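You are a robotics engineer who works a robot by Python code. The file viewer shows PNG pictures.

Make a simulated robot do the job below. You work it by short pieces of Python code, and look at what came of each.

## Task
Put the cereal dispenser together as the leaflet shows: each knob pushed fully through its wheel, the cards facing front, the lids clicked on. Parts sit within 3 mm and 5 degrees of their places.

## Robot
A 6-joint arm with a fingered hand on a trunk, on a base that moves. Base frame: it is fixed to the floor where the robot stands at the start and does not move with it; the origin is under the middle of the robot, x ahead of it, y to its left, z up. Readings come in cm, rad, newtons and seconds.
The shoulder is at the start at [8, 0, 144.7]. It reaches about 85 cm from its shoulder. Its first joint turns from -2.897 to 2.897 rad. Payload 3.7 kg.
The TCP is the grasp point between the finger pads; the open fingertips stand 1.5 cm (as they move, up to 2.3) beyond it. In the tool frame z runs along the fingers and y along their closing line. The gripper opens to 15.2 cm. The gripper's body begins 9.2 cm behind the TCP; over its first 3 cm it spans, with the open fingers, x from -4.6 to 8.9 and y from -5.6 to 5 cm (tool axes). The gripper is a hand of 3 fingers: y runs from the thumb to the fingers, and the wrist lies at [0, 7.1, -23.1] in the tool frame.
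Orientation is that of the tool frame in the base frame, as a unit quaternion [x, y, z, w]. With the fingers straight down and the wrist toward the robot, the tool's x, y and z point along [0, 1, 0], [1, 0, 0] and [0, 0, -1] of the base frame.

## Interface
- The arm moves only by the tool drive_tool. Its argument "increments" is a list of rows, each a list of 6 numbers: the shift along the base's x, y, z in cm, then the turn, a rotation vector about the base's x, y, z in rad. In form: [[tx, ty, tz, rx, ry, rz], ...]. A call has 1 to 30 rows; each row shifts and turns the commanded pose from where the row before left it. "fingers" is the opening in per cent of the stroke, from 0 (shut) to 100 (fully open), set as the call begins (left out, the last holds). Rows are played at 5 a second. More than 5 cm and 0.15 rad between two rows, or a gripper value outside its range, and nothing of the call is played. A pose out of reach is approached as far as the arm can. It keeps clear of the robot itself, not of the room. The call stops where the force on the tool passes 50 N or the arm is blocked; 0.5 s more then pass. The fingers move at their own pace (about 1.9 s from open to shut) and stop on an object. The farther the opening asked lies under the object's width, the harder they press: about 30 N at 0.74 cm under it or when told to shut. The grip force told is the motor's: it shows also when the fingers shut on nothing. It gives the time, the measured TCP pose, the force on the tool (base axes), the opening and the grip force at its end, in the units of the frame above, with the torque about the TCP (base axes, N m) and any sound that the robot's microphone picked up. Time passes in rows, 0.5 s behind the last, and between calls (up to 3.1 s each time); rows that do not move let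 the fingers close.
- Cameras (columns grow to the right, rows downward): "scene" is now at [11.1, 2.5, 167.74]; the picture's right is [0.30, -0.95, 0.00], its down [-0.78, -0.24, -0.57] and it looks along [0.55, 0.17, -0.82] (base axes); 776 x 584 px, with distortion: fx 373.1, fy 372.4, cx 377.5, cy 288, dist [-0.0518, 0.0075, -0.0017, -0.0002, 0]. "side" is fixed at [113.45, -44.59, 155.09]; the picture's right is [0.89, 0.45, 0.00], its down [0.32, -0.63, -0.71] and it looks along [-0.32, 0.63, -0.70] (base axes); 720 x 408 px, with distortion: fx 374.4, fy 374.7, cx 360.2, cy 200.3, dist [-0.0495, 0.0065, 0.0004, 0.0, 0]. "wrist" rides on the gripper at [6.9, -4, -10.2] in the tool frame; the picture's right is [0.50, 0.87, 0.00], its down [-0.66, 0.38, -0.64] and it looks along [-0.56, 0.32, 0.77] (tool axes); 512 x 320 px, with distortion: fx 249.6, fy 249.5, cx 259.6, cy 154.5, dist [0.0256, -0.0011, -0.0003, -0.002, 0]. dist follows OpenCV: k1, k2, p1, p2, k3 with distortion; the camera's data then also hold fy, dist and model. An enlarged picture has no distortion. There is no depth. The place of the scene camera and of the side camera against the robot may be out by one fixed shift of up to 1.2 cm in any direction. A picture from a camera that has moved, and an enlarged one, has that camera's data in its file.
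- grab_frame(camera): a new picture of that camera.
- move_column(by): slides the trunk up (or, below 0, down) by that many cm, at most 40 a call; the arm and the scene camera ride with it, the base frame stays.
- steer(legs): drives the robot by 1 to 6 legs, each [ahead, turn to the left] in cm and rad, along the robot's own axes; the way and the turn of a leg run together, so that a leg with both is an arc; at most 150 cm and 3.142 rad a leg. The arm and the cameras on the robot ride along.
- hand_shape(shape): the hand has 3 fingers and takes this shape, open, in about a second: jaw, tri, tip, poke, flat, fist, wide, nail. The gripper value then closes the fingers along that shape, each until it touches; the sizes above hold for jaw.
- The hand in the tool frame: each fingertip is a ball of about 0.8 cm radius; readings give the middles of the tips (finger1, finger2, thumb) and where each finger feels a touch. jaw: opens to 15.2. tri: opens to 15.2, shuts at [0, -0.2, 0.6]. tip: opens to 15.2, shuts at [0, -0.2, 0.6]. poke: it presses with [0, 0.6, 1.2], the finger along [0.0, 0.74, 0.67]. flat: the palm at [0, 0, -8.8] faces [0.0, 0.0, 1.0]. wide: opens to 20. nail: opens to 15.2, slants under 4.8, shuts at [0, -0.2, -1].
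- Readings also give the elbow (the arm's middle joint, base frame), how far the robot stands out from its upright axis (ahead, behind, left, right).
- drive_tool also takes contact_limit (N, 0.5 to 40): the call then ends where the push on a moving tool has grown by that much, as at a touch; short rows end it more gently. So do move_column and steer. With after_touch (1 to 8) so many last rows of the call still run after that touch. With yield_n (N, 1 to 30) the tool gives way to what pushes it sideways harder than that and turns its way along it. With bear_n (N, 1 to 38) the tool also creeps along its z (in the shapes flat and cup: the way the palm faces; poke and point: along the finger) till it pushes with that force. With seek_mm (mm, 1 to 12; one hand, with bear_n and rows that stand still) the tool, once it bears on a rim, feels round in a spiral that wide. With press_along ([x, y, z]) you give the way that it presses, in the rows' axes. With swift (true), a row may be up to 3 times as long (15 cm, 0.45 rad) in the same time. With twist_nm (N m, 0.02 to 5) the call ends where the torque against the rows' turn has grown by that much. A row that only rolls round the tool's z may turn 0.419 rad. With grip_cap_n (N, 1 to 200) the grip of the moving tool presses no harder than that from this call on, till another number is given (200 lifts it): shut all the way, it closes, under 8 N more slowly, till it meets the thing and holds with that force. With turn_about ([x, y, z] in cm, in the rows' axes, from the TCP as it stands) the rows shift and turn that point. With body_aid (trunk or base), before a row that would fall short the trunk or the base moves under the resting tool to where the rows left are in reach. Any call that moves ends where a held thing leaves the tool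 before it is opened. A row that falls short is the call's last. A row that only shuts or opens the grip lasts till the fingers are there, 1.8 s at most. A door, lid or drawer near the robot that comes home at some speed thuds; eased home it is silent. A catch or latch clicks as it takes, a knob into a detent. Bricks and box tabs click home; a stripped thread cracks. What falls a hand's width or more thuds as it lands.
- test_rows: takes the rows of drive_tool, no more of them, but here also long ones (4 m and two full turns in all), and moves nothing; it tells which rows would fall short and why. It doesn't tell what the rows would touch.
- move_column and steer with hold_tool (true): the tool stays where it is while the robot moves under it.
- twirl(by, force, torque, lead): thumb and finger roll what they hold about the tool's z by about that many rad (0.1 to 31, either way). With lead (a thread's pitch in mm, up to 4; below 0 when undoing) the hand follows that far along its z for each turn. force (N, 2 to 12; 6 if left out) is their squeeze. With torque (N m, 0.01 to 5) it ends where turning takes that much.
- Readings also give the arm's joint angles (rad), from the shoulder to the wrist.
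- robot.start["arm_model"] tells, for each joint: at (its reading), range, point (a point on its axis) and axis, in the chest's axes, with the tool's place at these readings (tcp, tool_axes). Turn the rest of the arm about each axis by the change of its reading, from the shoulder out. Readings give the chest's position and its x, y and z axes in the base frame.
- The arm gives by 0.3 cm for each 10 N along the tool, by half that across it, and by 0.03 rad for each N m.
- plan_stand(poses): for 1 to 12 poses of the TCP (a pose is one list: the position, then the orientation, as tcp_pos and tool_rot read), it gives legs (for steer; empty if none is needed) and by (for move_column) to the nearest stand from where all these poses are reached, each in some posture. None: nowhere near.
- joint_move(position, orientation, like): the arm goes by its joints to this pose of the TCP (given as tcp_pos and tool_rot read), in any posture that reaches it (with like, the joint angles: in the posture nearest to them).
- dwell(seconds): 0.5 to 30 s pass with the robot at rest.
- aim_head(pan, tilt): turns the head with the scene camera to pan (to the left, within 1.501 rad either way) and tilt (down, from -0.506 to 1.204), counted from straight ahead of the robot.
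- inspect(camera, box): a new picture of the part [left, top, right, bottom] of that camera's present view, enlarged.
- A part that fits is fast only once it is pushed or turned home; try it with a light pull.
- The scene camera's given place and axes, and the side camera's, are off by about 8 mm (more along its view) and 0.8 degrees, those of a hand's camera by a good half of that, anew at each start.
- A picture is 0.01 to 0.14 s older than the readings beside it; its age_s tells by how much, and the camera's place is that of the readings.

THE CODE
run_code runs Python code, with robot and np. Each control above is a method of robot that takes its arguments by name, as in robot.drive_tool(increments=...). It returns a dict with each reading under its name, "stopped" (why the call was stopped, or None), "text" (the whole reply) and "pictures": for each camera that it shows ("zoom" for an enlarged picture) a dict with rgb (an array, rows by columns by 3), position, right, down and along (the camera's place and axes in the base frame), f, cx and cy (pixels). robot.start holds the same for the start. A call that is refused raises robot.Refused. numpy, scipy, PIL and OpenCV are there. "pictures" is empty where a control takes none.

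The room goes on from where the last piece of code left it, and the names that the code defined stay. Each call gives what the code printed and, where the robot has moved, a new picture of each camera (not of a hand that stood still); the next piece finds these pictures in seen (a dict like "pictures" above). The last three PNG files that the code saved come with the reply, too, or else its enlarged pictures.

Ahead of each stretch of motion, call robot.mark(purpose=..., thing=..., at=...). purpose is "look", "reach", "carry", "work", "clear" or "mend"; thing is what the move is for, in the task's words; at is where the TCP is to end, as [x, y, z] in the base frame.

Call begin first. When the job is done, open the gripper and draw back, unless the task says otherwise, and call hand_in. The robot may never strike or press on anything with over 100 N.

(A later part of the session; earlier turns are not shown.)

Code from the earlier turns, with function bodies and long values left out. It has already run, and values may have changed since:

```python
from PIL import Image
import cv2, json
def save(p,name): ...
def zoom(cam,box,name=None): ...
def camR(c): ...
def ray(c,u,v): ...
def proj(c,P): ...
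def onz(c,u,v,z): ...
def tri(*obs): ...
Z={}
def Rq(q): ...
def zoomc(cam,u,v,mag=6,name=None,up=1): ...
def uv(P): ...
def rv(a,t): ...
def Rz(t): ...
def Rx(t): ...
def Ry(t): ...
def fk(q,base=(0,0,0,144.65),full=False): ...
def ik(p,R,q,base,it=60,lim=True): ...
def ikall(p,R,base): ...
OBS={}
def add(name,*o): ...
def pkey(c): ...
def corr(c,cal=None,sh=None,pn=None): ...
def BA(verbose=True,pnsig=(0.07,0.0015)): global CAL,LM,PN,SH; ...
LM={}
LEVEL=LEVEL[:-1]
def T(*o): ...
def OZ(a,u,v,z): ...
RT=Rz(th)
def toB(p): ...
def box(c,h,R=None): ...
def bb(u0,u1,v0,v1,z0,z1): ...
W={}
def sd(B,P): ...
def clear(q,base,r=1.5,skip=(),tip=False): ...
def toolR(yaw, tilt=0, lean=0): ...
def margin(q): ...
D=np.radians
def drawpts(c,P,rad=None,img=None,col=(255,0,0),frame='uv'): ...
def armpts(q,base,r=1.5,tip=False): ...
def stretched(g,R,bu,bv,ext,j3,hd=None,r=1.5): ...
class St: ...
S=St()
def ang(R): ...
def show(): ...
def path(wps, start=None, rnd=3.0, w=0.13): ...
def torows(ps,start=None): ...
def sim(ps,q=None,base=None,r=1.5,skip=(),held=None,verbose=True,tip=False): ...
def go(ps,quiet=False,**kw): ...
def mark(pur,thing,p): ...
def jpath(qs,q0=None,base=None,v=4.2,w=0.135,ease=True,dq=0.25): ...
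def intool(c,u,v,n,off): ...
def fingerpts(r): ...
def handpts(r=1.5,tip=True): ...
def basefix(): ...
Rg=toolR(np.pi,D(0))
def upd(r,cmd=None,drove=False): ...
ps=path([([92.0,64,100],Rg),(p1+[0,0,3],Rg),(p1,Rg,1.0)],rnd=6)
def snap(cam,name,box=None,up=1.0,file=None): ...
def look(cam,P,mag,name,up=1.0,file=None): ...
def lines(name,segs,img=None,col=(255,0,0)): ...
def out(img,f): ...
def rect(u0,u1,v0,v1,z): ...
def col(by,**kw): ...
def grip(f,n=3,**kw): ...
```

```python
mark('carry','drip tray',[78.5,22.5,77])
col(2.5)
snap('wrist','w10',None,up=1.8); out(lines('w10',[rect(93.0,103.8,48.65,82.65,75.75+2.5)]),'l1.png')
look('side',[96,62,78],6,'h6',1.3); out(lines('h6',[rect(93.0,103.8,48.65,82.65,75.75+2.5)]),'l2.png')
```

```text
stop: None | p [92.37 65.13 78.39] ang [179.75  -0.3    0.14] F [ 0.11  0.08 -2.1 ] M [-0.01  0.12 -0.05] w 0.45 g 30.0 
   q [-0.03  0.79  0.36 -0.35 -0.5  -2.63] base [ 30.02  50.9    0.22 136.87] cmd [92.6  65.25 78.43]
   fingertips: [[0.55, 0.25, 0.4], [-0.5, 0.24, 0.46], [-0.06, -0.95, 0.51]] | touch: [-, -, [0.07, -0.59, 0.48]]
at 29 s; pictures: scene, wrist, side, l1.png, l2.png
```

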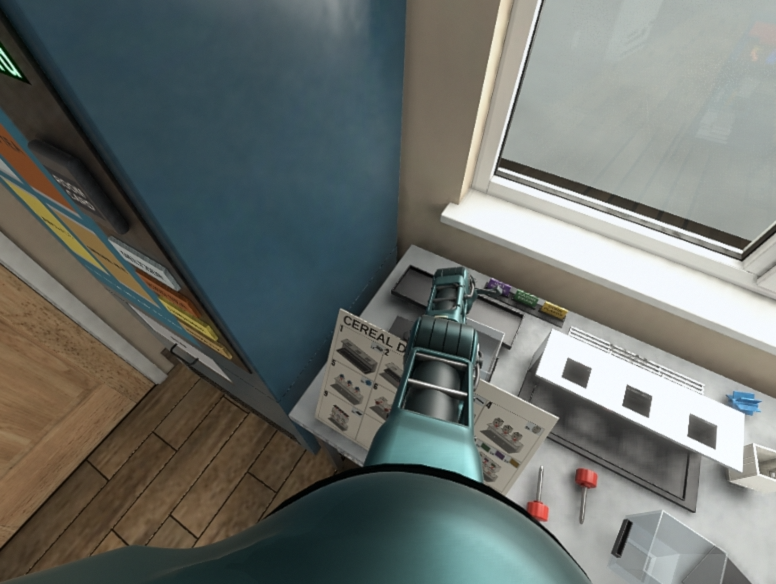

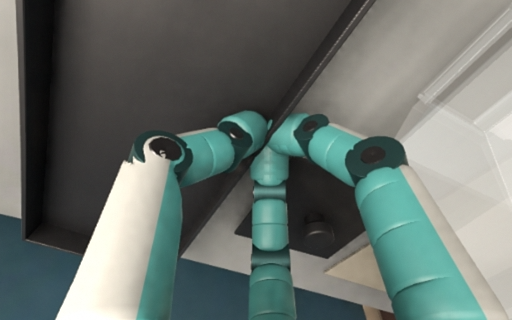

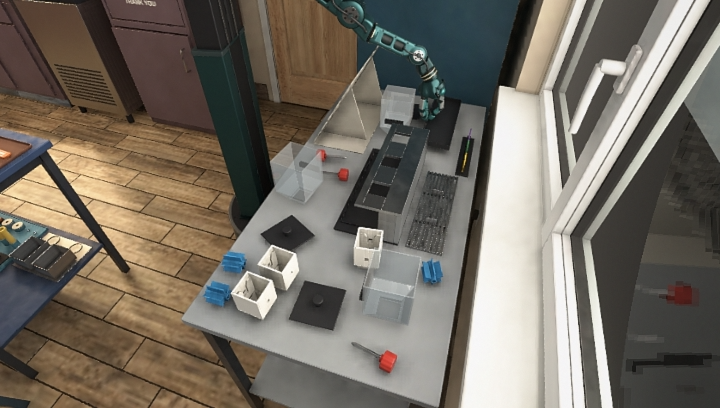

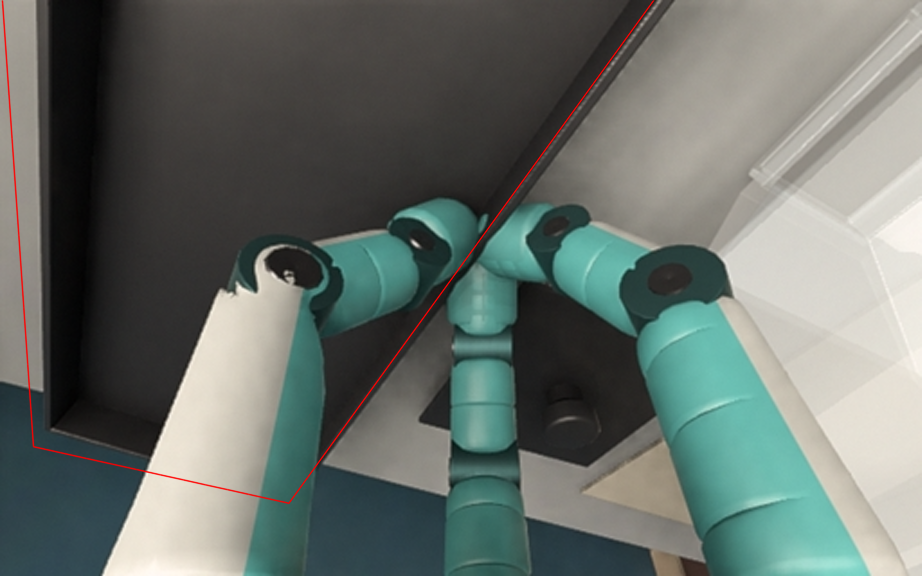

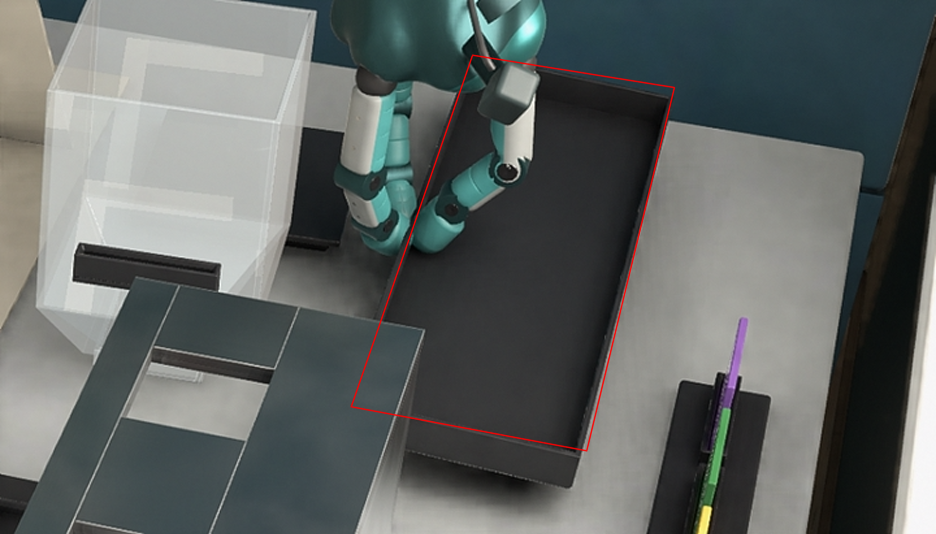

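```python
print('W1 top vanes',T(('s9',588,122),('b',533,236)),T(('s9',705,140),('b',550,318)),T(('s9',565,153),('b',483,253)),T(('s9',702,197),('b',499,342)))
print('W1 hub end R',OZ('b',543,360,76.25),'L',OZ('s9',539,138,76.25))
print('K3 tip',T(('s3',588,476),('c',182,141)),'head',OZ('c',412,262,76.1),OZ('s3',607,361,76.1))
print('K2 tip',OZ('s6',340,349,76.1),OZ('s6',340,349,74.4),'head',T(('s6',356,196),('d4',530,234)))
print('K1 tip',T(('s6',176,212),('d4',546,132)),'head',T(('s6',163,366),('d4',396,121)))
for n,(u,v) in {'BL':(319,119),'BR':(522,129),'FR':(540,272),'FL':(327,261)}.items(): print('binB',n,OZ('s3',u,v,90.05))
print('L2 knob',T(('s5',552,175),('a',645,290)),'L1 knob',OZ('s5',186,409,77.3),'L3 knob',T(('s10',456,480),('w8',315,406)))
print('W3',OZ('s7',331,567,76.25),OZ('a',241,279,76.25),'W2',OZ('a',316,130,76.25),OZ('w1',211,222,76.25))
print('fin2 back',T(('s8',580,179),('d1',571,115)),'fin1 back',T(('s8',866,308),('d1',540,237)))
for n,(u,v) in {'FR':(404,346),'BR':(563,383),'BL':(633,53),'FL':(503,26)}.items(): print('grate',n,OZ('d1',u,v,75.0))
print('frame FR',T(('s9',294,634),('d1',122,242)),T(('s2',389,492),('d1',122,242)),'FL',OZ('s1',259,447,75.4),'BL',OZ('s1',316,286,75.4),'BR',OZ('s2',413,321,75.4))
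```

```text
W1 top vanes (array([105.81,  -2.17,  78.93]), [0.02, 0.02]) (array([107.33,  -6.59,  79.14]), [0.04, 0.04]) (array([104.19,  -2.37,  77.47]), [0.55, 0.55]) (array([105.41,  -7.5 ,  77.66]), [0.06, 0.06])
W1 hub end R [107.46  -6.9   76.25] L [105.85  -1.93  76.25]
K3 tip (array([ 92.92, -28.21,  76.03]), [0.02, 0.02]) head [101.78 -29.87  76.1 ] [101.58 -29.68  76.1 ]
K2 tip [63.59 23.42 76.1 ] [64.55 23.85 74.4 ] head (array([72.57, 24.64, 76.  ]), [0.03, 0.03])
K1 tip (array([70.41, 33.54, 75.97]), [0.01, 0.01]) head (array([61.62, 31.8 , 75.91]), [0.04, 0.04])
binB BL [103.48 -11.23  90.05]
binB BR [104.09 -21.75  90.05]
binB FR [ 93.62 -22.26  90.05]
binB FL [ 92.99 -11.81  90.05]
L2 knob (array([ 82.04, -21.05,  77.1 ]), [0.03, 0.03]) L1 knob [65.56 -3.51 77.3 ] L3 knob (array([83.42, 72.29, 77.08]), [0.04, 0.04])
W3 [ 55.48 -27.07  76.25] [ 61.02 -26.65  76.25] W2 [ 59.88 -16.87  76.25] [ 54.48 -17.99  76.25]
fin2 back (array([105.02,  26.1 ,  76.65]), [0.02, 0.02]) fin1 back (array([104.86,  13.63,  76.63]), [0.05, 0.05])
grate FR [98.08  3.08 75.  ]
grate BR [108.2    3.29  75.  ]
grate BL [108.48  36.31  75.  ]
grate FL [98.45 36.37 75.  ]
frame FR (array([78.21,  5.4 , 75.65]), [0.05, 0.05]) (array([78.13,  5.34, 75.61]), [0.06, 0.06]) FL [78.44 40.2  75.4 ] BL [90.22 40.31 75.4 ] BR [90.09  5.35 75.4 ]
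at 29 s; pictures: none, as the robot has not moved
```

```python
WO=np.array([0,7.07,-23.06])
def need(g,R,bu,bv,hd):
    w=np.array(g,float)+R@WO; return np.hypot(w[0]-bu-8*np.cos(hd),w[1]-bv-8*np.sin(hd)),w[2]
TG={'grate f1':([103.2,13.6,76.7],[(150,6,0),(210,6,0)]),'grate f2':([103.4,26.1,76.7],[(150,6,0),(210,6,0)]),
'C1':([89.7,-5,82],[(188,0,0),(158,0,0),(218,0,0)]),'W1':([106.6,-4.4,78.5],[(198,20,0),(198,30,0),(138,30,0)]),
'K3':([101,-29.6,76.3],[(170,0,0),(170,0,15),(170,10,0)]),'binB wall':([93.3,-17,89],[(183,0,0)]),'binB out':([98.5,-16.8,88],[(183,0,0)]),
'hole1':([88.2,35.2,93],[(180,0,0),(210,0,0),(240,0,0),(270,0,0)]),'lid1':([88.2,35.2,112],[(180,0,0),(210,0,0)])}
for bv,hd in ((5,0),(0,0),(-3,-5),(-6,0),(-10,0)):
    print('--',bv,hd)
    for n,(g_,os_) in TG.items(): print('  ',n,[(o,round(need(g_,toolR(*D(o)) if n!='K3' else toolR(D(o[0]),D(o[1]),-D(o[2])),30.2,bv,D(hd))[0],1)) for o in os_])
```

```text
-- 5 0
   grate f1 [((150, 6, 0), np.float64(57.8)), ((210, 6, 0), np.float64(56.7))]
   grate f2 [((150, 6, 0), np.float64(61.8)), ((210, 6, 0), np.float64(59.4))]
   C1 [((188, 0, 0), np.float64(45.8)), ((158, 0, 0), np.float64(45.5)), ((218, 0, 0), np.float64(48.1))]
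   W1 [((198, 20, 0), np.float64(55.4)), ((198, 30, 0), np.float64(52.3)), ((138, 30, 0), np.float64(52.5))]
   K3 [((170, 0, 0), np.float64(65.1)), ((170, 0, 15), np.float64(62.2)), ((170, 10, 0), np.float64(61.7))]
   binB wall [((183, 0, 0), np.float64(53.0))]
   binB out [((183, 0, 0), np.float64(57.7))]
   hole1 [((180, 0, 0), np.float64(52.5)), ((210, 0, 0), np.float64(51.3)), ((240, 0, 0), np.float64(52.3)), ((270, 0, 0), np.float64(55.1))]
   lid1 [((180, 0, 0), np.float64(52.5)), ((210, 0, 0), np.float64(51.3))]
-- 0 0
   grate f1 [((150, 6, 0), np.float64(59.0)), ((210, 6, 0), np.float64(57.4))]
   grate f2 [((150, 6, 0), np.float64(64.0)), ((210, 6, 0), np.float64(61.0))]
   C1 [((188, 0, 0), np.float64(44.9)), ((158, 0, 0), np.float64(45.0)), ((218, 0, 0), np.float64(46.9))]
   W1 [((198, 20, 0), np.float64(54.6)), ((198, 30, 0), np.float64(51.5)), ((138, 30, 0), np.float64(52.3))]
   K3 [((170, 0, 0), np.float64(62.6)), ((170, 0, 15), np.float64(60.2)), ((170, 10, 0), np.float64(59.2))]
   binB wall [((183, 0, 0), np.float64(51.1))]
   binB out [((183, 0, 0), np.float64(55.9))]
   hole1 [((180, 0, 0), np.float64(55.5)), ((210, 0, 0), np.float64(54.1)), ((240, 0, 0), np.float64(54.8)), ((270, 0, 0), np.float64(57.4))]
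   lid1 [((180, 0, 0), np.float64(55.5)), ((210, 0, 0), np.float64(54.1))]
-- -3 -5
   grate f1 [((150, 6, 0), np.float64(60.2)), ((210, 6, 0), np.float64(58.2))]
   grate f2 [((150, 6, 0), np.float64(65.8)), ((210, 6, 0), np.float64(62.5))]
   C1 [((188, 0, 0), np.float64(44.6)), ((158, 0, 0), np.float64(45.0)), ((218, 0, 0), np.float64(46.3))]
   W1 [((198, 20, 0), np.float64(54.3)), ((198, 30, 0), np.float64(51.2)), ((138, 30, 0), np.float64(52.5))]
   K3 [((170, 0, 0), np.float64(61.1)), ((170, 0, 15), np.float64(58.9)), ((170, 10, 0), np.float64(57.5))]
   binB wall [((183, 0, 0), np.float64(50.0))]
   binB out [((183, 0, 0), np.float64(54.9))]
   hole1 [((180, 0, 0), np.float64(58.0)), ((210, 0, 0), np.float64(56.4)), ((240, 0, 0), np.float64(56.9)), ((270, 0, 0), np.float64(59.3))]
   lid1 [((180, 0, 0), np.float64(58.0)), ((210, 0, 0), np.float64(56.4))]
-- -6 0
   grate f1 [((150, 6, 0), np.float64(61.1)), ((210, 6, 0), np.float64(58.7))]
   grate f2 [((150, 6, 0), np.float64(67.0)), ((210, 6, 0), np.float64(63.5))]
   C1 [((188, 0, 0), np.float64(44.5)), ((158, 0, 0), np.float64(45.1)), ((218, 0, 0), np.float64(46.1))]
   W1 [((198, 20, 0), np.float64(54.2)), ((198, 30, 0), np.float64(51.1)), ((138, 30, 0), np.float64(52.7))]
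   K3 [((170, 0, 0), np.float64(60.2)), ((170, 0, 15), np.float64(58.2)), ((170, 10, 0), np.float64(56.6))]
   binB wall [((183, 0, 0), np.float64(49.4))]
   binB out [((183, 0, 0), np.float64(54.4))]
   hole1 [((180, 0, 0), np.float64(59.5)), ((210, 0, 0), np.float64(57.8)), ((240, 0, 0), np.float64(58.2)), ((270, 0, 0), np.float64(60.5))]
   lid1 [((180, 0, 0), np.float64(59.5)), ((210, 0, 0), np.float64(57.8))]
-- -10 0
   grate f1 [((150, 6, 0), np.float64(62.7)), ((210, 6, 0), np.float64(60.0))]
   grate f2 [((150, 6, 0), np.float64(69.2)), ((210, 6, 0), np.float64(65.4))]
   C1 [((188, 0, 0), np.float64(44.7)), ((158, 0, 0), np.float64(45.6)), ((218, 0, 0), np.float64(45.9))]
   W1 [((198, 20, 0), np.float64(54.3)), ((198, 30, 0), np.float64(51.2)), ((138, 30, 0), np.float64(53.3))]
   K3 [((170, 0, 0), np.float64(58.8)), ((170, 0, 15), np.float64(57.2)), ((170, 10, 0), np.float64(55.1))]
   binB wall [((183, 0, 0), np.float64(48.6))]
   binB out [((183, 0, 0), np.float64(53.7))]
   hole1 [((180, 0, 0), np.float64(62.3)), ((210, 0, 0), np.float64(60.5)), ((240, 0, 0), np.float64(60.7)), ((270, 0, 0), np.float64(62.9))]
   lid1 [((180, 0, 0), np.float64(62.3)), ((210, 0, 0), np.float64(60.5))]
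at 29 s; pictures: none, as the robot has not moved
```

```python
def boxpts(lo,hi,step=1.5):
    ax=[np.linspace(a,b,max(2,int(np.ceil((b-a)/step))+1)) for a,b in zip(lo,hi)]
    G=np.array(np.meshgrid(*ax,indexing='ij')).reshape(3,-1).T
    m=np.any((G==np.array(lo))|(G==np.array(hi)),axis=1); return G[m]
TRAY=boxpts([-17.4,-11.2,0.1],[16.7,-0.4,1.9])
col(9.0)
ps=path([([92.5,65,98],Rg),([90,62,108],toolR(D(172)))],rnd=5)
sim(ps,r=1,held=TRAY); t=robot.test_rows(increments=torows(ps)); print(t['text'])
if 'every row' in t['text']: go(ps)
```

```text
stop: None | p [92.36 65.2  87.33] ang [179.79  -0.28   0.12] F [ 0.33  0.76 -2.4 ] M [-0.03  0.13  0.01] w 0.44 g 30.0 
   q [-0.03  0.8   0.35 -0.35 -0.5  -2.63] base [ 30.02  50.89   0.22 145.77] cmd [92.6  65.25 87.43]
   fingertips: [[0.55, 0.25, 0.4], [-0.5, 0.24, 0.46], [-0.06, -0.95, 0.51]] | touch: [-, -, [0.01, -0.64, 0.47]]
rows 7 bad [] jump 0.27 margin 0.15 clear (2.73, 'binC', 0) held (5.2, 'binC', 0) q [ 0.    0.61  1.53 -0.23 -1.48 -2.84]
every row is in reach
fingertips at the last pose, as now bent (base frame): [[78.5, 75.0, 107.5], [78.5, 76.0, 107.5], [79.8, 75.5, 107.5]]
stop: None | p [ 89.82  61.99 107.91] ang [172.07  -0.07  -0.14] F [-0.18  0.13 -2.  ] M [ 0.01  0.16 -0.04] w 0.44 g 29.8 
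   q [ 0.    0.61  1.54 -0.23 -1.48 -2.84] base [ 30.02  50.89   0.22 145.79] cmd [ 90.  62. 108.]
   fingertips: [[0.55, 0.25, 0.4], [-0.5, 0.24, 0.46], [-0.06, -0.95, 0.51]] | touch: [-, -, [0.04, -0.61, 0.49]] | joints allow a turn about the tool's z of: [1.396, -0.175]
at 32 s; pictures: scene, wrist, side
```

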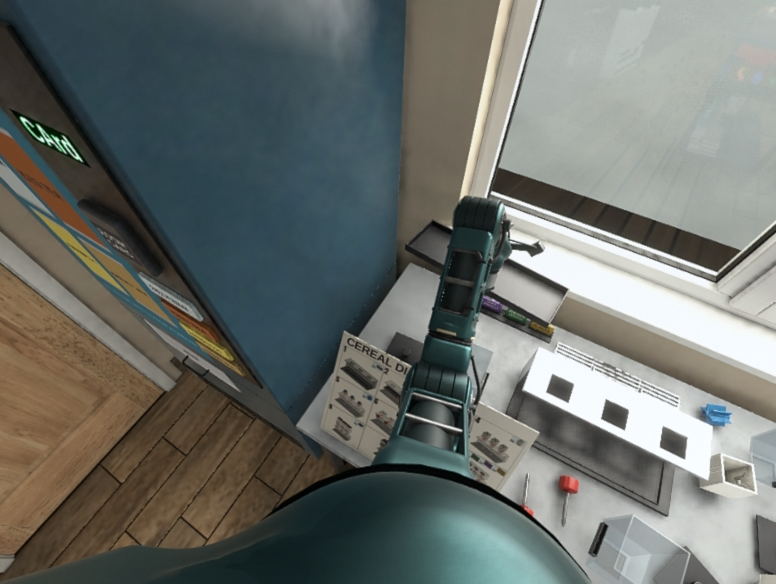

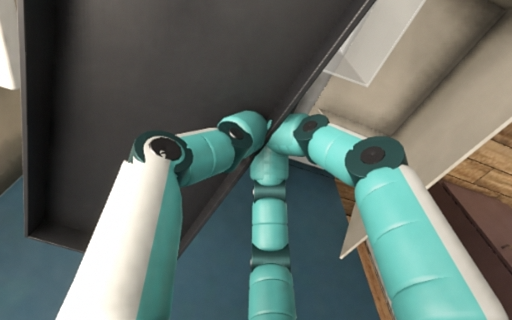

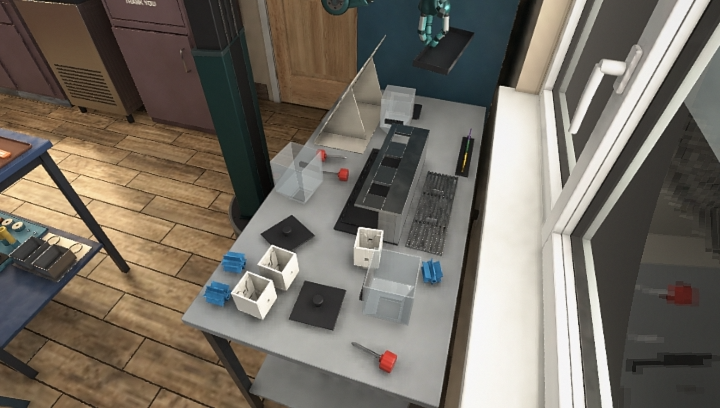

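```python
look('scene',[109,49,77],6,'s11',1.2,'l1.png')
snap('wrist','w11',None,up=1.8)
a=(S.p.copy(),S.R.copy())
hd=np.degrees(S.base[2])
r=robot.steer(legs=[[0,float(D(-98-hd))],[47,0],[float(6.2*D(98)),float(D(98))]]); upd(r,drove=True); show()
snap('wrist','w12',None,up=1.8,file='l2.png')
look('side',S.p+[5,0,-2],2.2,'h7',1.3,'l3.png')
```

```text
stop: None | p [ 91.33  -3.26 107.76] ang [160.7   -0.06  -0.04] F [-0.    0.61 -2.1 ] M [0.04 0.13 0.  ] w 0.44 g 29.9 
   q [-0.    0.6   1.54 -0.23 -1.48 -2.84] base [ 30.48  -2.45   0.03 145.77] cmd [ 91.33  -3.26 107.76]
   fingertips: [[0.57, 0.36, 0.41], [-0.5, 0.24, 0.46], [-0.01, -0.9, 0.49]] | touch: [-, -, [0.05, -0.58, 0.45]]
at 44 s; pictures: scene, wrist, side, l1.png, l2.png, l3.png
```

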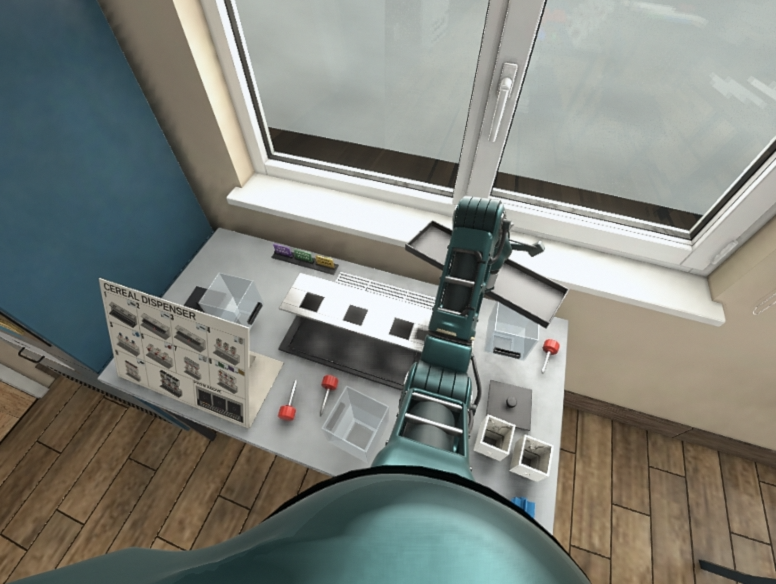

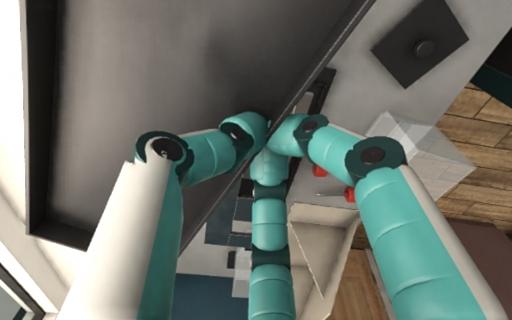

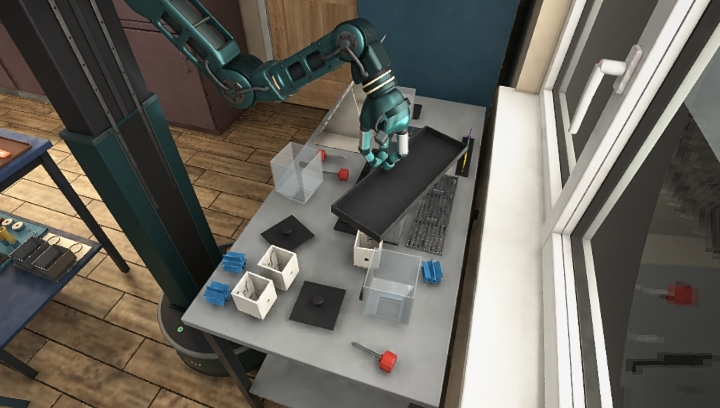

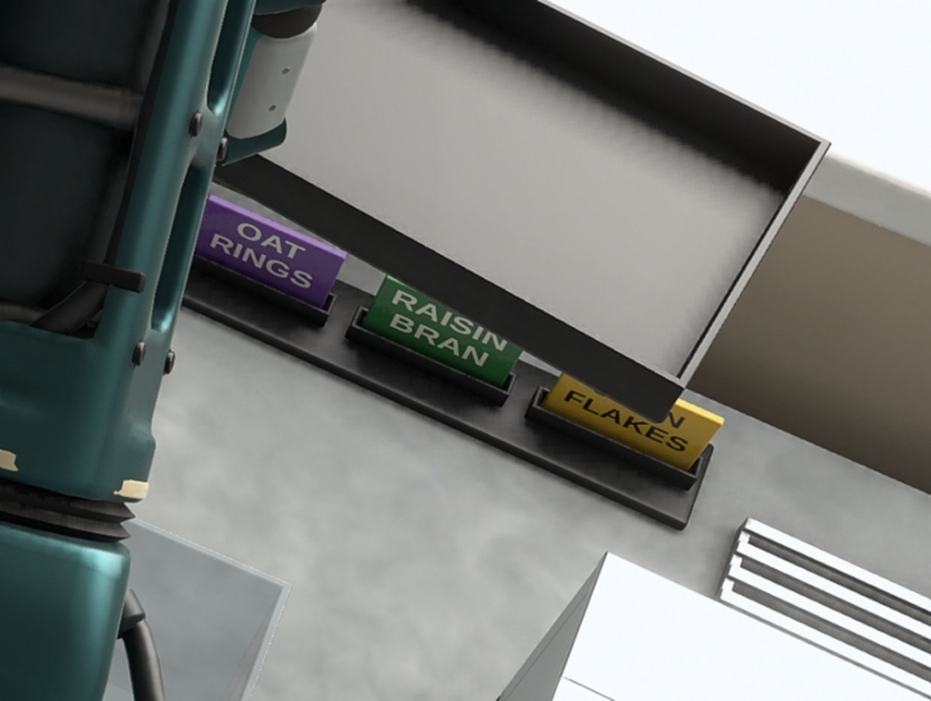

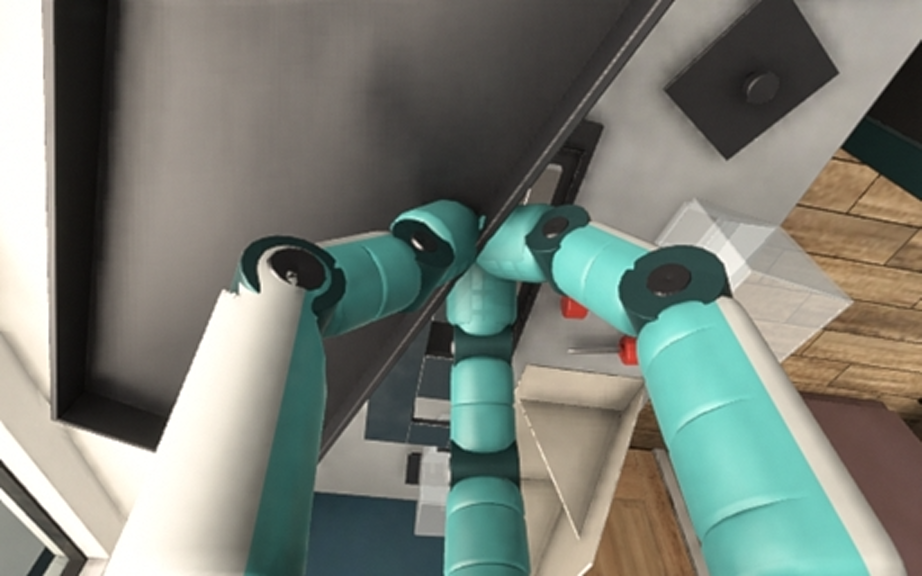

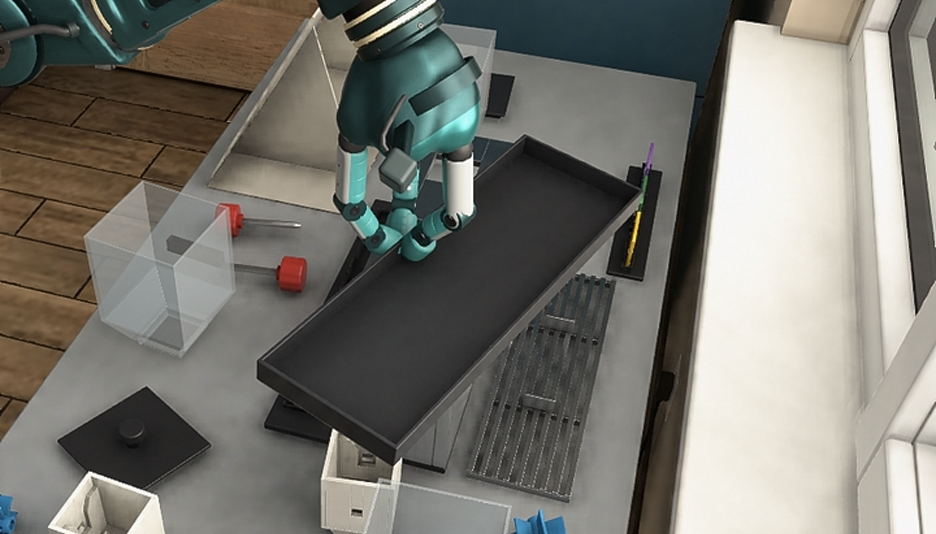

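```python
Z['s12']=zoomc('scene',487,270,4.2,'l1.png',1.3)
Z['s13']=zoomc('scene',340,325,5.5,'l2.png',1.3)
Z['s14']=zoomc('scene',520,415,4,'l3.png',1.3)
```

```text
at 44 s; pictures: l1.png, l2.png, l3.png
```

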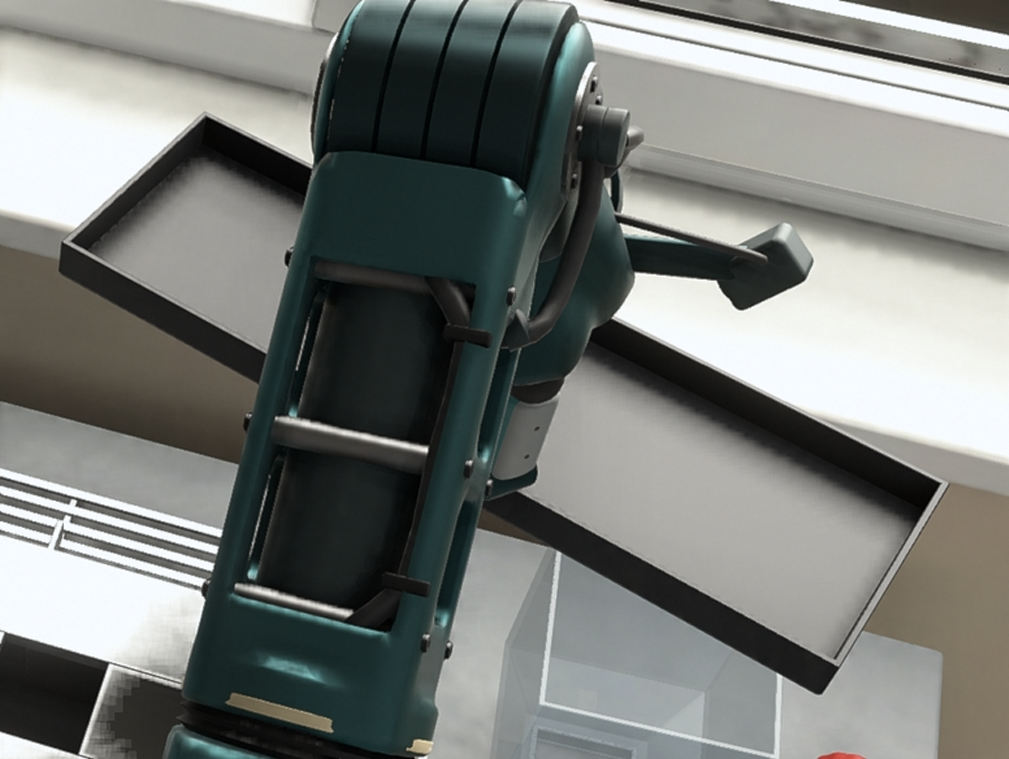

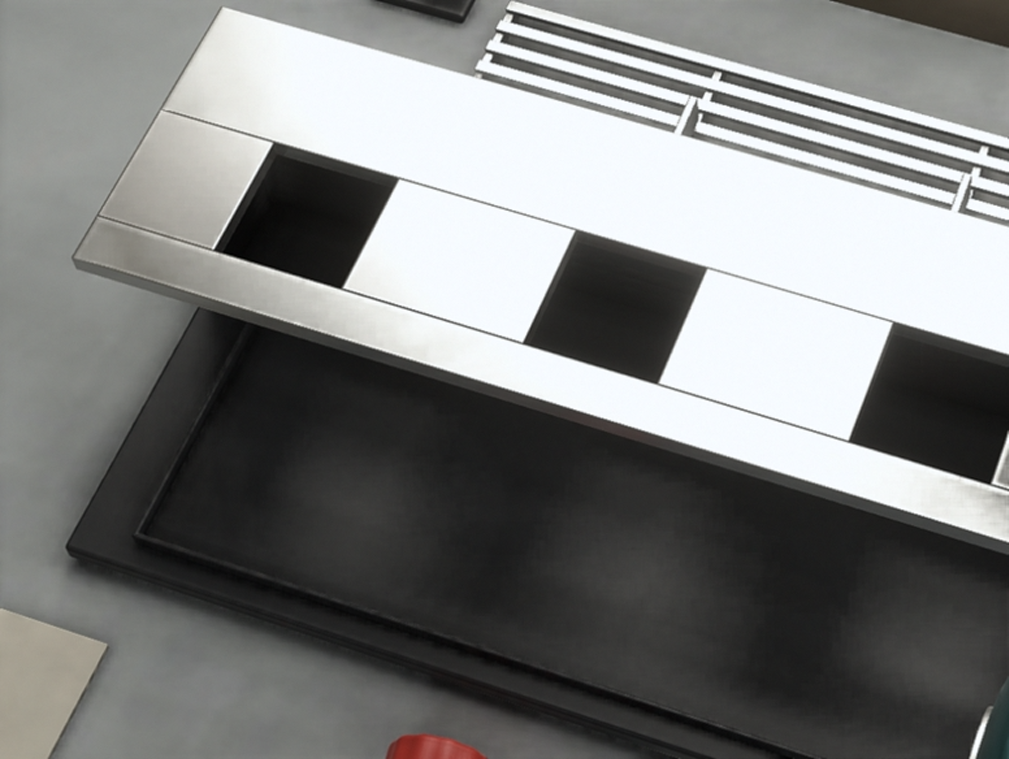

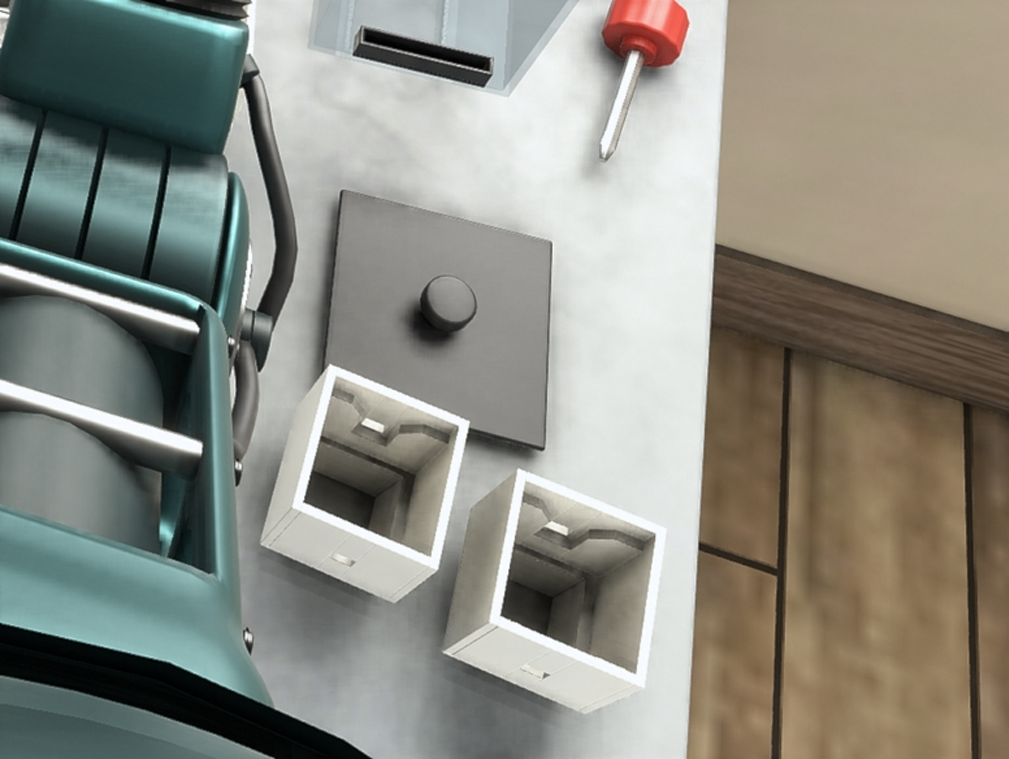

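```python
for n,(u,v) in {'topBL':(222,8),'topFL':(72,258),'h1BL':(273,143),'h1BR':(399,179),'h1FR':(343,287),'h1FL':(215,248),'h2BL':(576,230),'h2BR':(707,268),'h2FR':(659,382),'h2FL':(523,342),'h3BL':(892,322),'h3FL':(849,440),'baseFL':(66,546),'leafbase':(107,644)}.items(): add(n,('s13',u,v))
for n,(u,v) in {'c2BL':(329,365),'c2BR':(469,421),'c2FR':(437,570),'c2FL':(293,508),'c3BL':(518,469),'c3BR':(666,528),'c3FR':(643,689),'c3FL':(491,622),'c3FRb':(585,713),'l2BL':(341,190)}.items(): add(n,('s14',u,v))
add('frFL',('s13',134,535),('s1',259,447)); add('frFR',('s9',294,634),('d1',122,242),('s2',389,492)); LEVEL.append(['frFL','frFR'])
add('tBL',('s12',205,112),('h7',643,189),('w12',52,419)); add('tFL',('s12',62,242),('h7',525,135)); add('tBR',('s12',948,483),('h7',399,444)); add('tFR',('s12',838,666),('h7',258,361)); add('tFRb',('s12',822,694),('h7',257,379))
add('binA_d',('w12',852,300)); add('l1R',('w12',792,-1)); OBS['l1R']=OBS['l1R'][:2]
add('leafbase',('w12',521,366))
BA()
for n in ['tBL','tFL','tBR','tFR','tFRb']: print(n,uv(LM[n]),S.R.T@(uv(LM[n])-S.p))
for n in ['topFL','topFR','topBL','topBR','frFL','frFR','baseFL','baseFR','h1FL','h1BR','h2FL','h2BR','h3FL','h3BR']: print(n,uv(LM[n]))
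```

```text
big a c2BR [-1.48  4.58]
  big a c3BR [-1.37  4.32]
  big s2 c1FL [0.87 3.81]
  big s8 trayBR [ 0.5  -5.67]
  big w12 leafbase [ 5.16 -2.03]
  known h4 [0.07 0.  ]
  known h4 [-0.22  0.33]
  known h4 [-0.1  -0.03]
  known w4 [-0.05  0.11]
  known w4 [ 0.05 -0.18]
  known w4 [0.27 0.06]
  known h3 [-0.13  0.26]
  known h3 [0.18 0.11]
  known h5 [ 0.22 -0.28]
  known h5 [ 0. -0.]
  known h5 [-0.3  -0.19]
rms 0.5997144859100502
scene [ 0.47 -0.17  0.05] [-1.04  0.7  -0.12]
side [-0.02 -0.43 -0.38] [ 0.09 -0.53  0.2 ]
wrist [-0.53 -0.1   0.06] [-0.23 -0.12  0.04]
shift [ 0.29 -0.22  0.52]
tBL [107.82   9.39 106.79] [-17.39 -11.38   0.95]
tFL [ 97.7   13.07 107.45] [-17.52  -0.62   0.3 ]
tBR [ 96.48 -22.42 107.55] [ 16.38 -11.2    0.22]
tFR [ 86.34 -18.88 108.16] [16.39 -0.46 -0.38]
tFRb [ 86.18 -18.93 106.46] [16.49 -0.32  1.32]
topFL [83.64 42.7  86.94]
topFR [83.48  2.78 86.93]
topBL [96.19 42.67 86.94]
topBR [96.08  2.75 86.94]
frFL [78.45 40.15 75.53]
frFR [78.26  5.38 75.53]
baseFL [77.35 42.68 75.01]
baseFR [77.2   2.81 75.01]
h1FL [85.7  37.8  86.94]
h1BR [90.82 32.59 86.94]
h2FL [85.61 25.33 86.94]
h2BR [90.75 20.09 86.94]
h3FL [85.59 12.86 86.94]
h3BR [90.75  7.6  86.94]
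at 44 s; pictures: none, as the robot has not moved
```

```python
def rigid(A,B):
    A=np.array(A,float);B=np.array(B,float); a=A.mean(0);b=B.mean(0); U_,s_,Vt=np.linalg.svd((B-b).T@(A-a)); R=U_@np.diag([1,1,np.linalg.det(U_@Vt)])@Vt; return b-R@a,R
def inhand(p,R): return S.R.T@(p-S.p),S.R.T@R
def toolfor(H,p,R):
    Rt=R@H[1].T; return np.array(p,float)-Rt@H[0],Rt
SY=D(-0.23); RS=Rz(SY); SO=np.array([88.18,22.71,86.94])
def st(u,v,z): return np.r_[(SO+RS@[u,v,0])[:2],z]
TM=[[10.75,16.93,1.7],[0,16.93,1.7],[10.75,-16.93,1.7],[0,-16.93,1.7],[0,-16.93,0]]
H=inhand(*rigid(TM,[uv(LM[n]) for n in['tBL','tFL','tBR','tFR','tFRb']])); print(H[0],ang(toolfor(H,[0,0,0],RS)[1]))
TRAY=H[0]+boxpts([0,-16.93,0],[10.75,16.93,1.7])@H[1].T
W['K2']=bb(71.2,74.0,22.6,26.7,74,78.05); W['K1']=bb(60.2,63.2,29.7,33.9,74,78.05); W['plate']=bb(77.2,96.15,2.7,42.7,74,75.55)
W['leafback']=bb(62,70,46,75,74,88); W['cards']=bb(108,110.5,38.5,61,74,79)
W['binB']=box([98.55,-16.76,82.05],[5.25,5.25,8.05],Rz(0.057)); W['C1']=box([89.75,-4.97,79],[3.15,3.35,5],Rz(0.145))
W['C2']=box([70.8,-17.57,79],[3.35,3.15,5],Rz(-.083)); W['C3']=box([68.9,-26.2,79],[3.35,3.15,5],Rz(-.068))
Rt=RS@Ry(D(-3))
wp=[(*toolfor(H,[74,24.5,92],RS@Ry(D(-3))),4),(*toolfor(H,[71.9,25.5,88],Rt),3),(*toolfor(H,[72.0,25,82],Rt),2.5),(*toolfor(H,[76.9,23.2,79.3],Rt),2),(*toolfor(H,[78.9,22.75,76.5],Rt),1.5)]
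b2=S.base[:3]+(S.base[3]-10,); st0=(S.cp-[0,0,10],S.cR)
ps=path(wp,start=st0,rnd=2); sim(ps,base=b2,r=0.8,held=TRAY,skip=('plate',),tip=True)
q=S.q
for p,R in ps:
    q,_=ik(p,R,q,b2); Pw=p+TRAY@R.T; print(p,clear(q,b2,.8,('plate','table'),True),min((round(sd(B,Pw).min(),2),n) for n,B in W.items()))
```

```text
[-0.51 -0.44  1.66] [180.13   3.31   1.18]
rows 19 bad [] jump 0.10 margin 0.17 clear (1.03, 'shelf', 18) held (0.6, 'back', 18) q [-0.64  0.27  1.3  -0.56 -0.95 -2.28]
[90.27 -1.65 97.52] (9.6, 'shelf') (np.float64(5.35), 'binB')
[88.16  1.55 97.03] (8.53, 'shelf') (np.float64(5.02), 'binB')
[86.04  4.76 96.54] (8.02, 'shelf') (np.float64(4.68), 'binB')
[83.93  7.96 96.04] (7.52, 'shelf') (np.float64(4.74), 'binB')
[81.81 11.17 95.55] (7.15, 'shelf') (np.float64(6.88), 'shelf')
[79.7  14.37 95.06] (7.16, 'shelf') (np.float64(6.45), 'shelf')
[77.59 17.58 94.57] (7.73, 'shelf') (np.float64(6.09), 'shelf')
[75.47 20.78 94.08] (6.29, 'binA') (np.float64(5.78), 'shelf')
[73.41 23.66 93.21] (5.65, 'binA') (np.float64(5.16), 'shelf')
[72.05 24.58 91.06] (4.46, 'binA') (np.float64(3.08), 'shelf')
[71.35 24.83 88.57] (3.03, 'binA') (np.float64(0.97), 'shelf')
[71.34 24.67 86.18] (2.18, 'binA') (np.float64(0.85), 'shelf')
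[71.72 24.37 83.99] (1.95, 'binA') (np.float64(1.57), 'shelf')
[72.88 23.9  82.77] (1.87, 'binA') (np.float64(2.71), 'shelf')
[74.49 23.31 81.88] (2.22, 'K2') (np.float64(2.5), 'K2')
[75.95 22.8  80.92] (1.76, 'K2') (np.float64(2.87), 'K2')
[77.02 22.49 79.85] (1.66, 'shelf') (np.float64(1.86), 'back')
[77.86 22.3  78.68] (1.26, 'shelf') (np.float64(1.02), 'back')
[78.28 22.2  78.09] (1.03, 'shelf') (np.float64(0.6), 'back')
at 44 s; pictures: none, as the robot has not moved
```

```python
col(-10)
wp=[(*toolfor(H,[73.5,25,92],RS@Ry(D(-3))),4),(*toolfor(H,[71.5,25.5,88.3],Rt),3),(*toolfor(H,[71.7,25,82],Rt),2.5),(*toolfor(H,[76.7,23.2,79.3],Rt),2),(*toolfor(H,[78.8,22.75,76.5],Rt),1.5)]
ps=path(wp,rnd=2); sim(ps,r=0.8,held=TRAY,skip=('plate',),tip=True); t=robot.test_rows(increments=torows(ps)); print(t['text'])
if 'every row' in t['text']: go(ps)
def traylines():
    p=S.p+S.R@H[0]; R=S.R@H[1]
    return [np.array(rect(0,10.75,-16.93,16.93,z))@R.T+p for z in(0,1.7)]
FRM=[[st(u,v,75.53) for u,v,_ in rect(-9.83,1.95,-17.4,17.45,0)]]
snap('wrist','w13',None,up=1.8); out(lines('w13',FRM,lines('w13',traylines()),(0,255,0)),'l1.png')
look('side',[80,12,76],6,'h8',1.3); out(lines('h8',FRM,lines('h8',traylines()),(0,255,0)),'l2.png')
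look('scene',[80,34,76],6,'s15',1.2); out(lines('s15',FRM,lines('s15',traylines()),(0,255,0)),'l3.png')
```

```text
stop: None | p [91.36 -3.23 97.81] ang [160.7   -0.03  -0.04] F [-0.46 -0.33 -1.4 ] M [ 0.05  0.14 -0.04] w 0.44 g 29.8 
   q [-0.    0.6   1.54 -0.23 -1.48 -2.84] base [ 30.48  -2.41   0.03 135.81] cmd [91.33 -3.26 97.76]
   fingertips: [[0.57, 0.36, 0.41], [-0.5, 0.24, 0.46], [-0.01, -0.9, 0.49]] | touch: [-, -, [-0.05, -0.57, 0.59]]
rows 19 bad [] jump 0.10 margin 0.17 clear (1.12, 'shelf', 18) held (0.7, 'back', 18) q [-0.65  0.27  1.3  -0.56 -0.95 -2.28]
every row is in reach
fingertips at the last pose, as now bent (base frame): [[73.5, 33.9, 77.7], [73.4, 34.9, 77.6], [74.6, 34.6, 77.8]]
stop: None | p [78.22 22.19 78.06] ang [180.34   6.34   1.05] F [ 0.94  0.15 -1.3 ] M [-0.01  0.11  0.01] w 0.44 g 29.9 
   q [-0.64  0.26  1.31 -0.56 -0.95 -2.29] base [ 30.48  -2.38   0.03 135.78] cmd [78.18 22.2  78.09]
   fingertips: [[0.57, 0.36, 0.41], [-0.5, 0.24, 0.46], [-0.01, -0.9, 0.49]] | touch: [-, -, [-0.01, -0.61, 0.47]] | joints allow a turn about the tool's z of: [1.92, -0.349]
at 50 s; pictures: scene, wrist, side, l1.png, l2.png, l3.png
```

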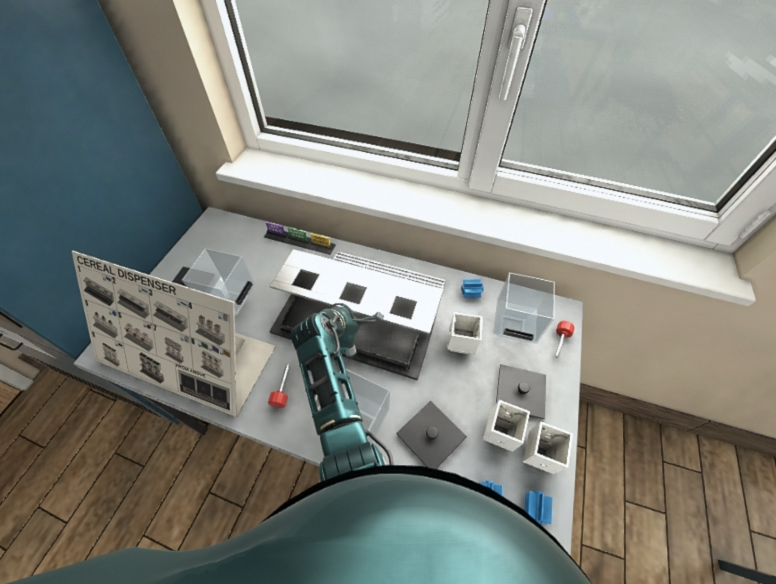

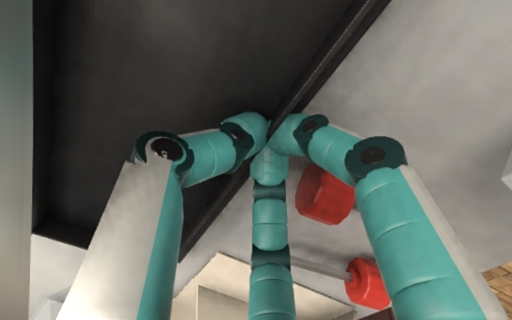

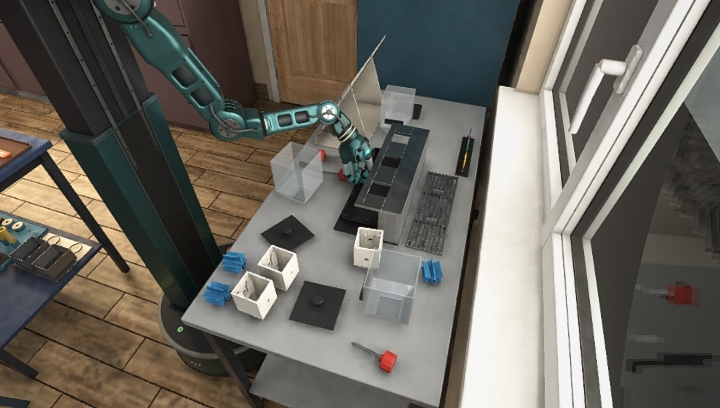

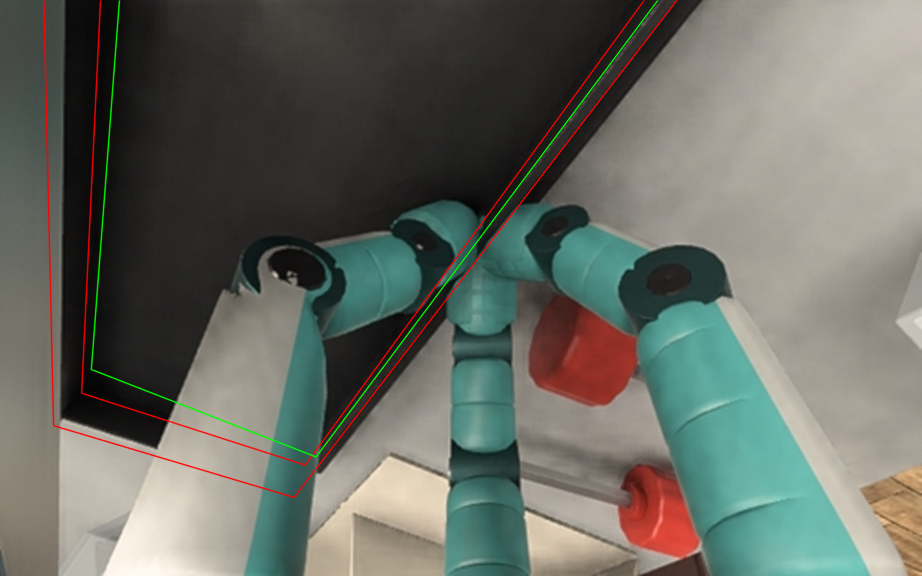

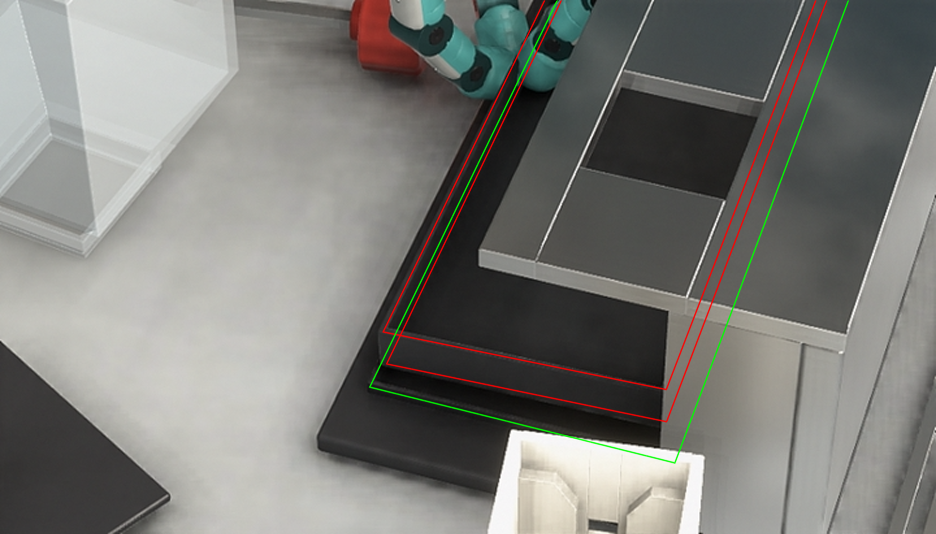

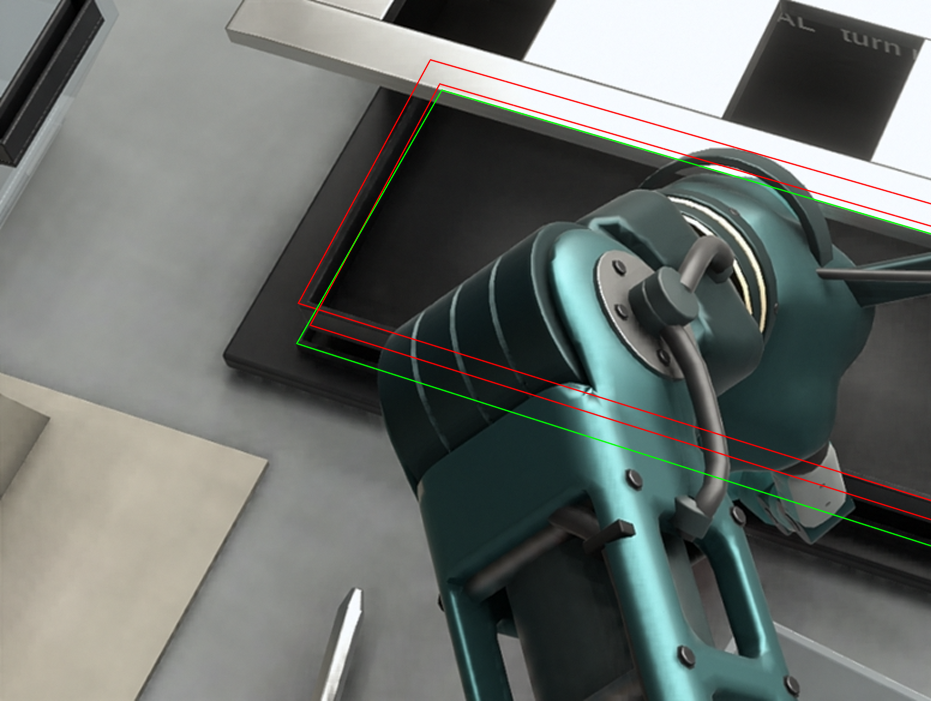

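```python
def crop(name,u,v,w,h,k,new,gam=1.0,lo=0,hi=255):
    z=dict(Z[name]); x0=int(max(0,u-w//2)); y0=int(max(0,v-h//2)); a=z['rgb'][y0:y0+h,x0:x0+w].astype(np.float32)
    a=np.clip((a-lo)/(hi-lo),0,1)**gam*255
    z['rgb']=np.clip(cv2.resize(a,None,fx=k,fy=k,interpolation=cv2.INTER_CUBIC),0,255).astype(np.uint8); z['f']=z['f']*k; z['cx']=(z['cx']-x0+.5)*k-.5; z['cy']=(z['cy']-y0+.5)*k-.5; Z[new]=z; return z['rgb']
out(crop('h8',450,370,320,200,3,'c1',0.8,10,110),'l1.png')
out(crop('s15',340,290,300,200,3,'c2',0.8,10,110),'l2.png')
look('scene',[80,8,76],6,'s16',1.2); u,v=proj(corr(Z['s16']),toB([79,6,76]))[0]
out(crop('s16',u-40,v-30,300,200,3,'c3',0.8,10,110),'l3.png')
```

```text
at 50 s; pictures: l1.png, l2.png, l3.png
```

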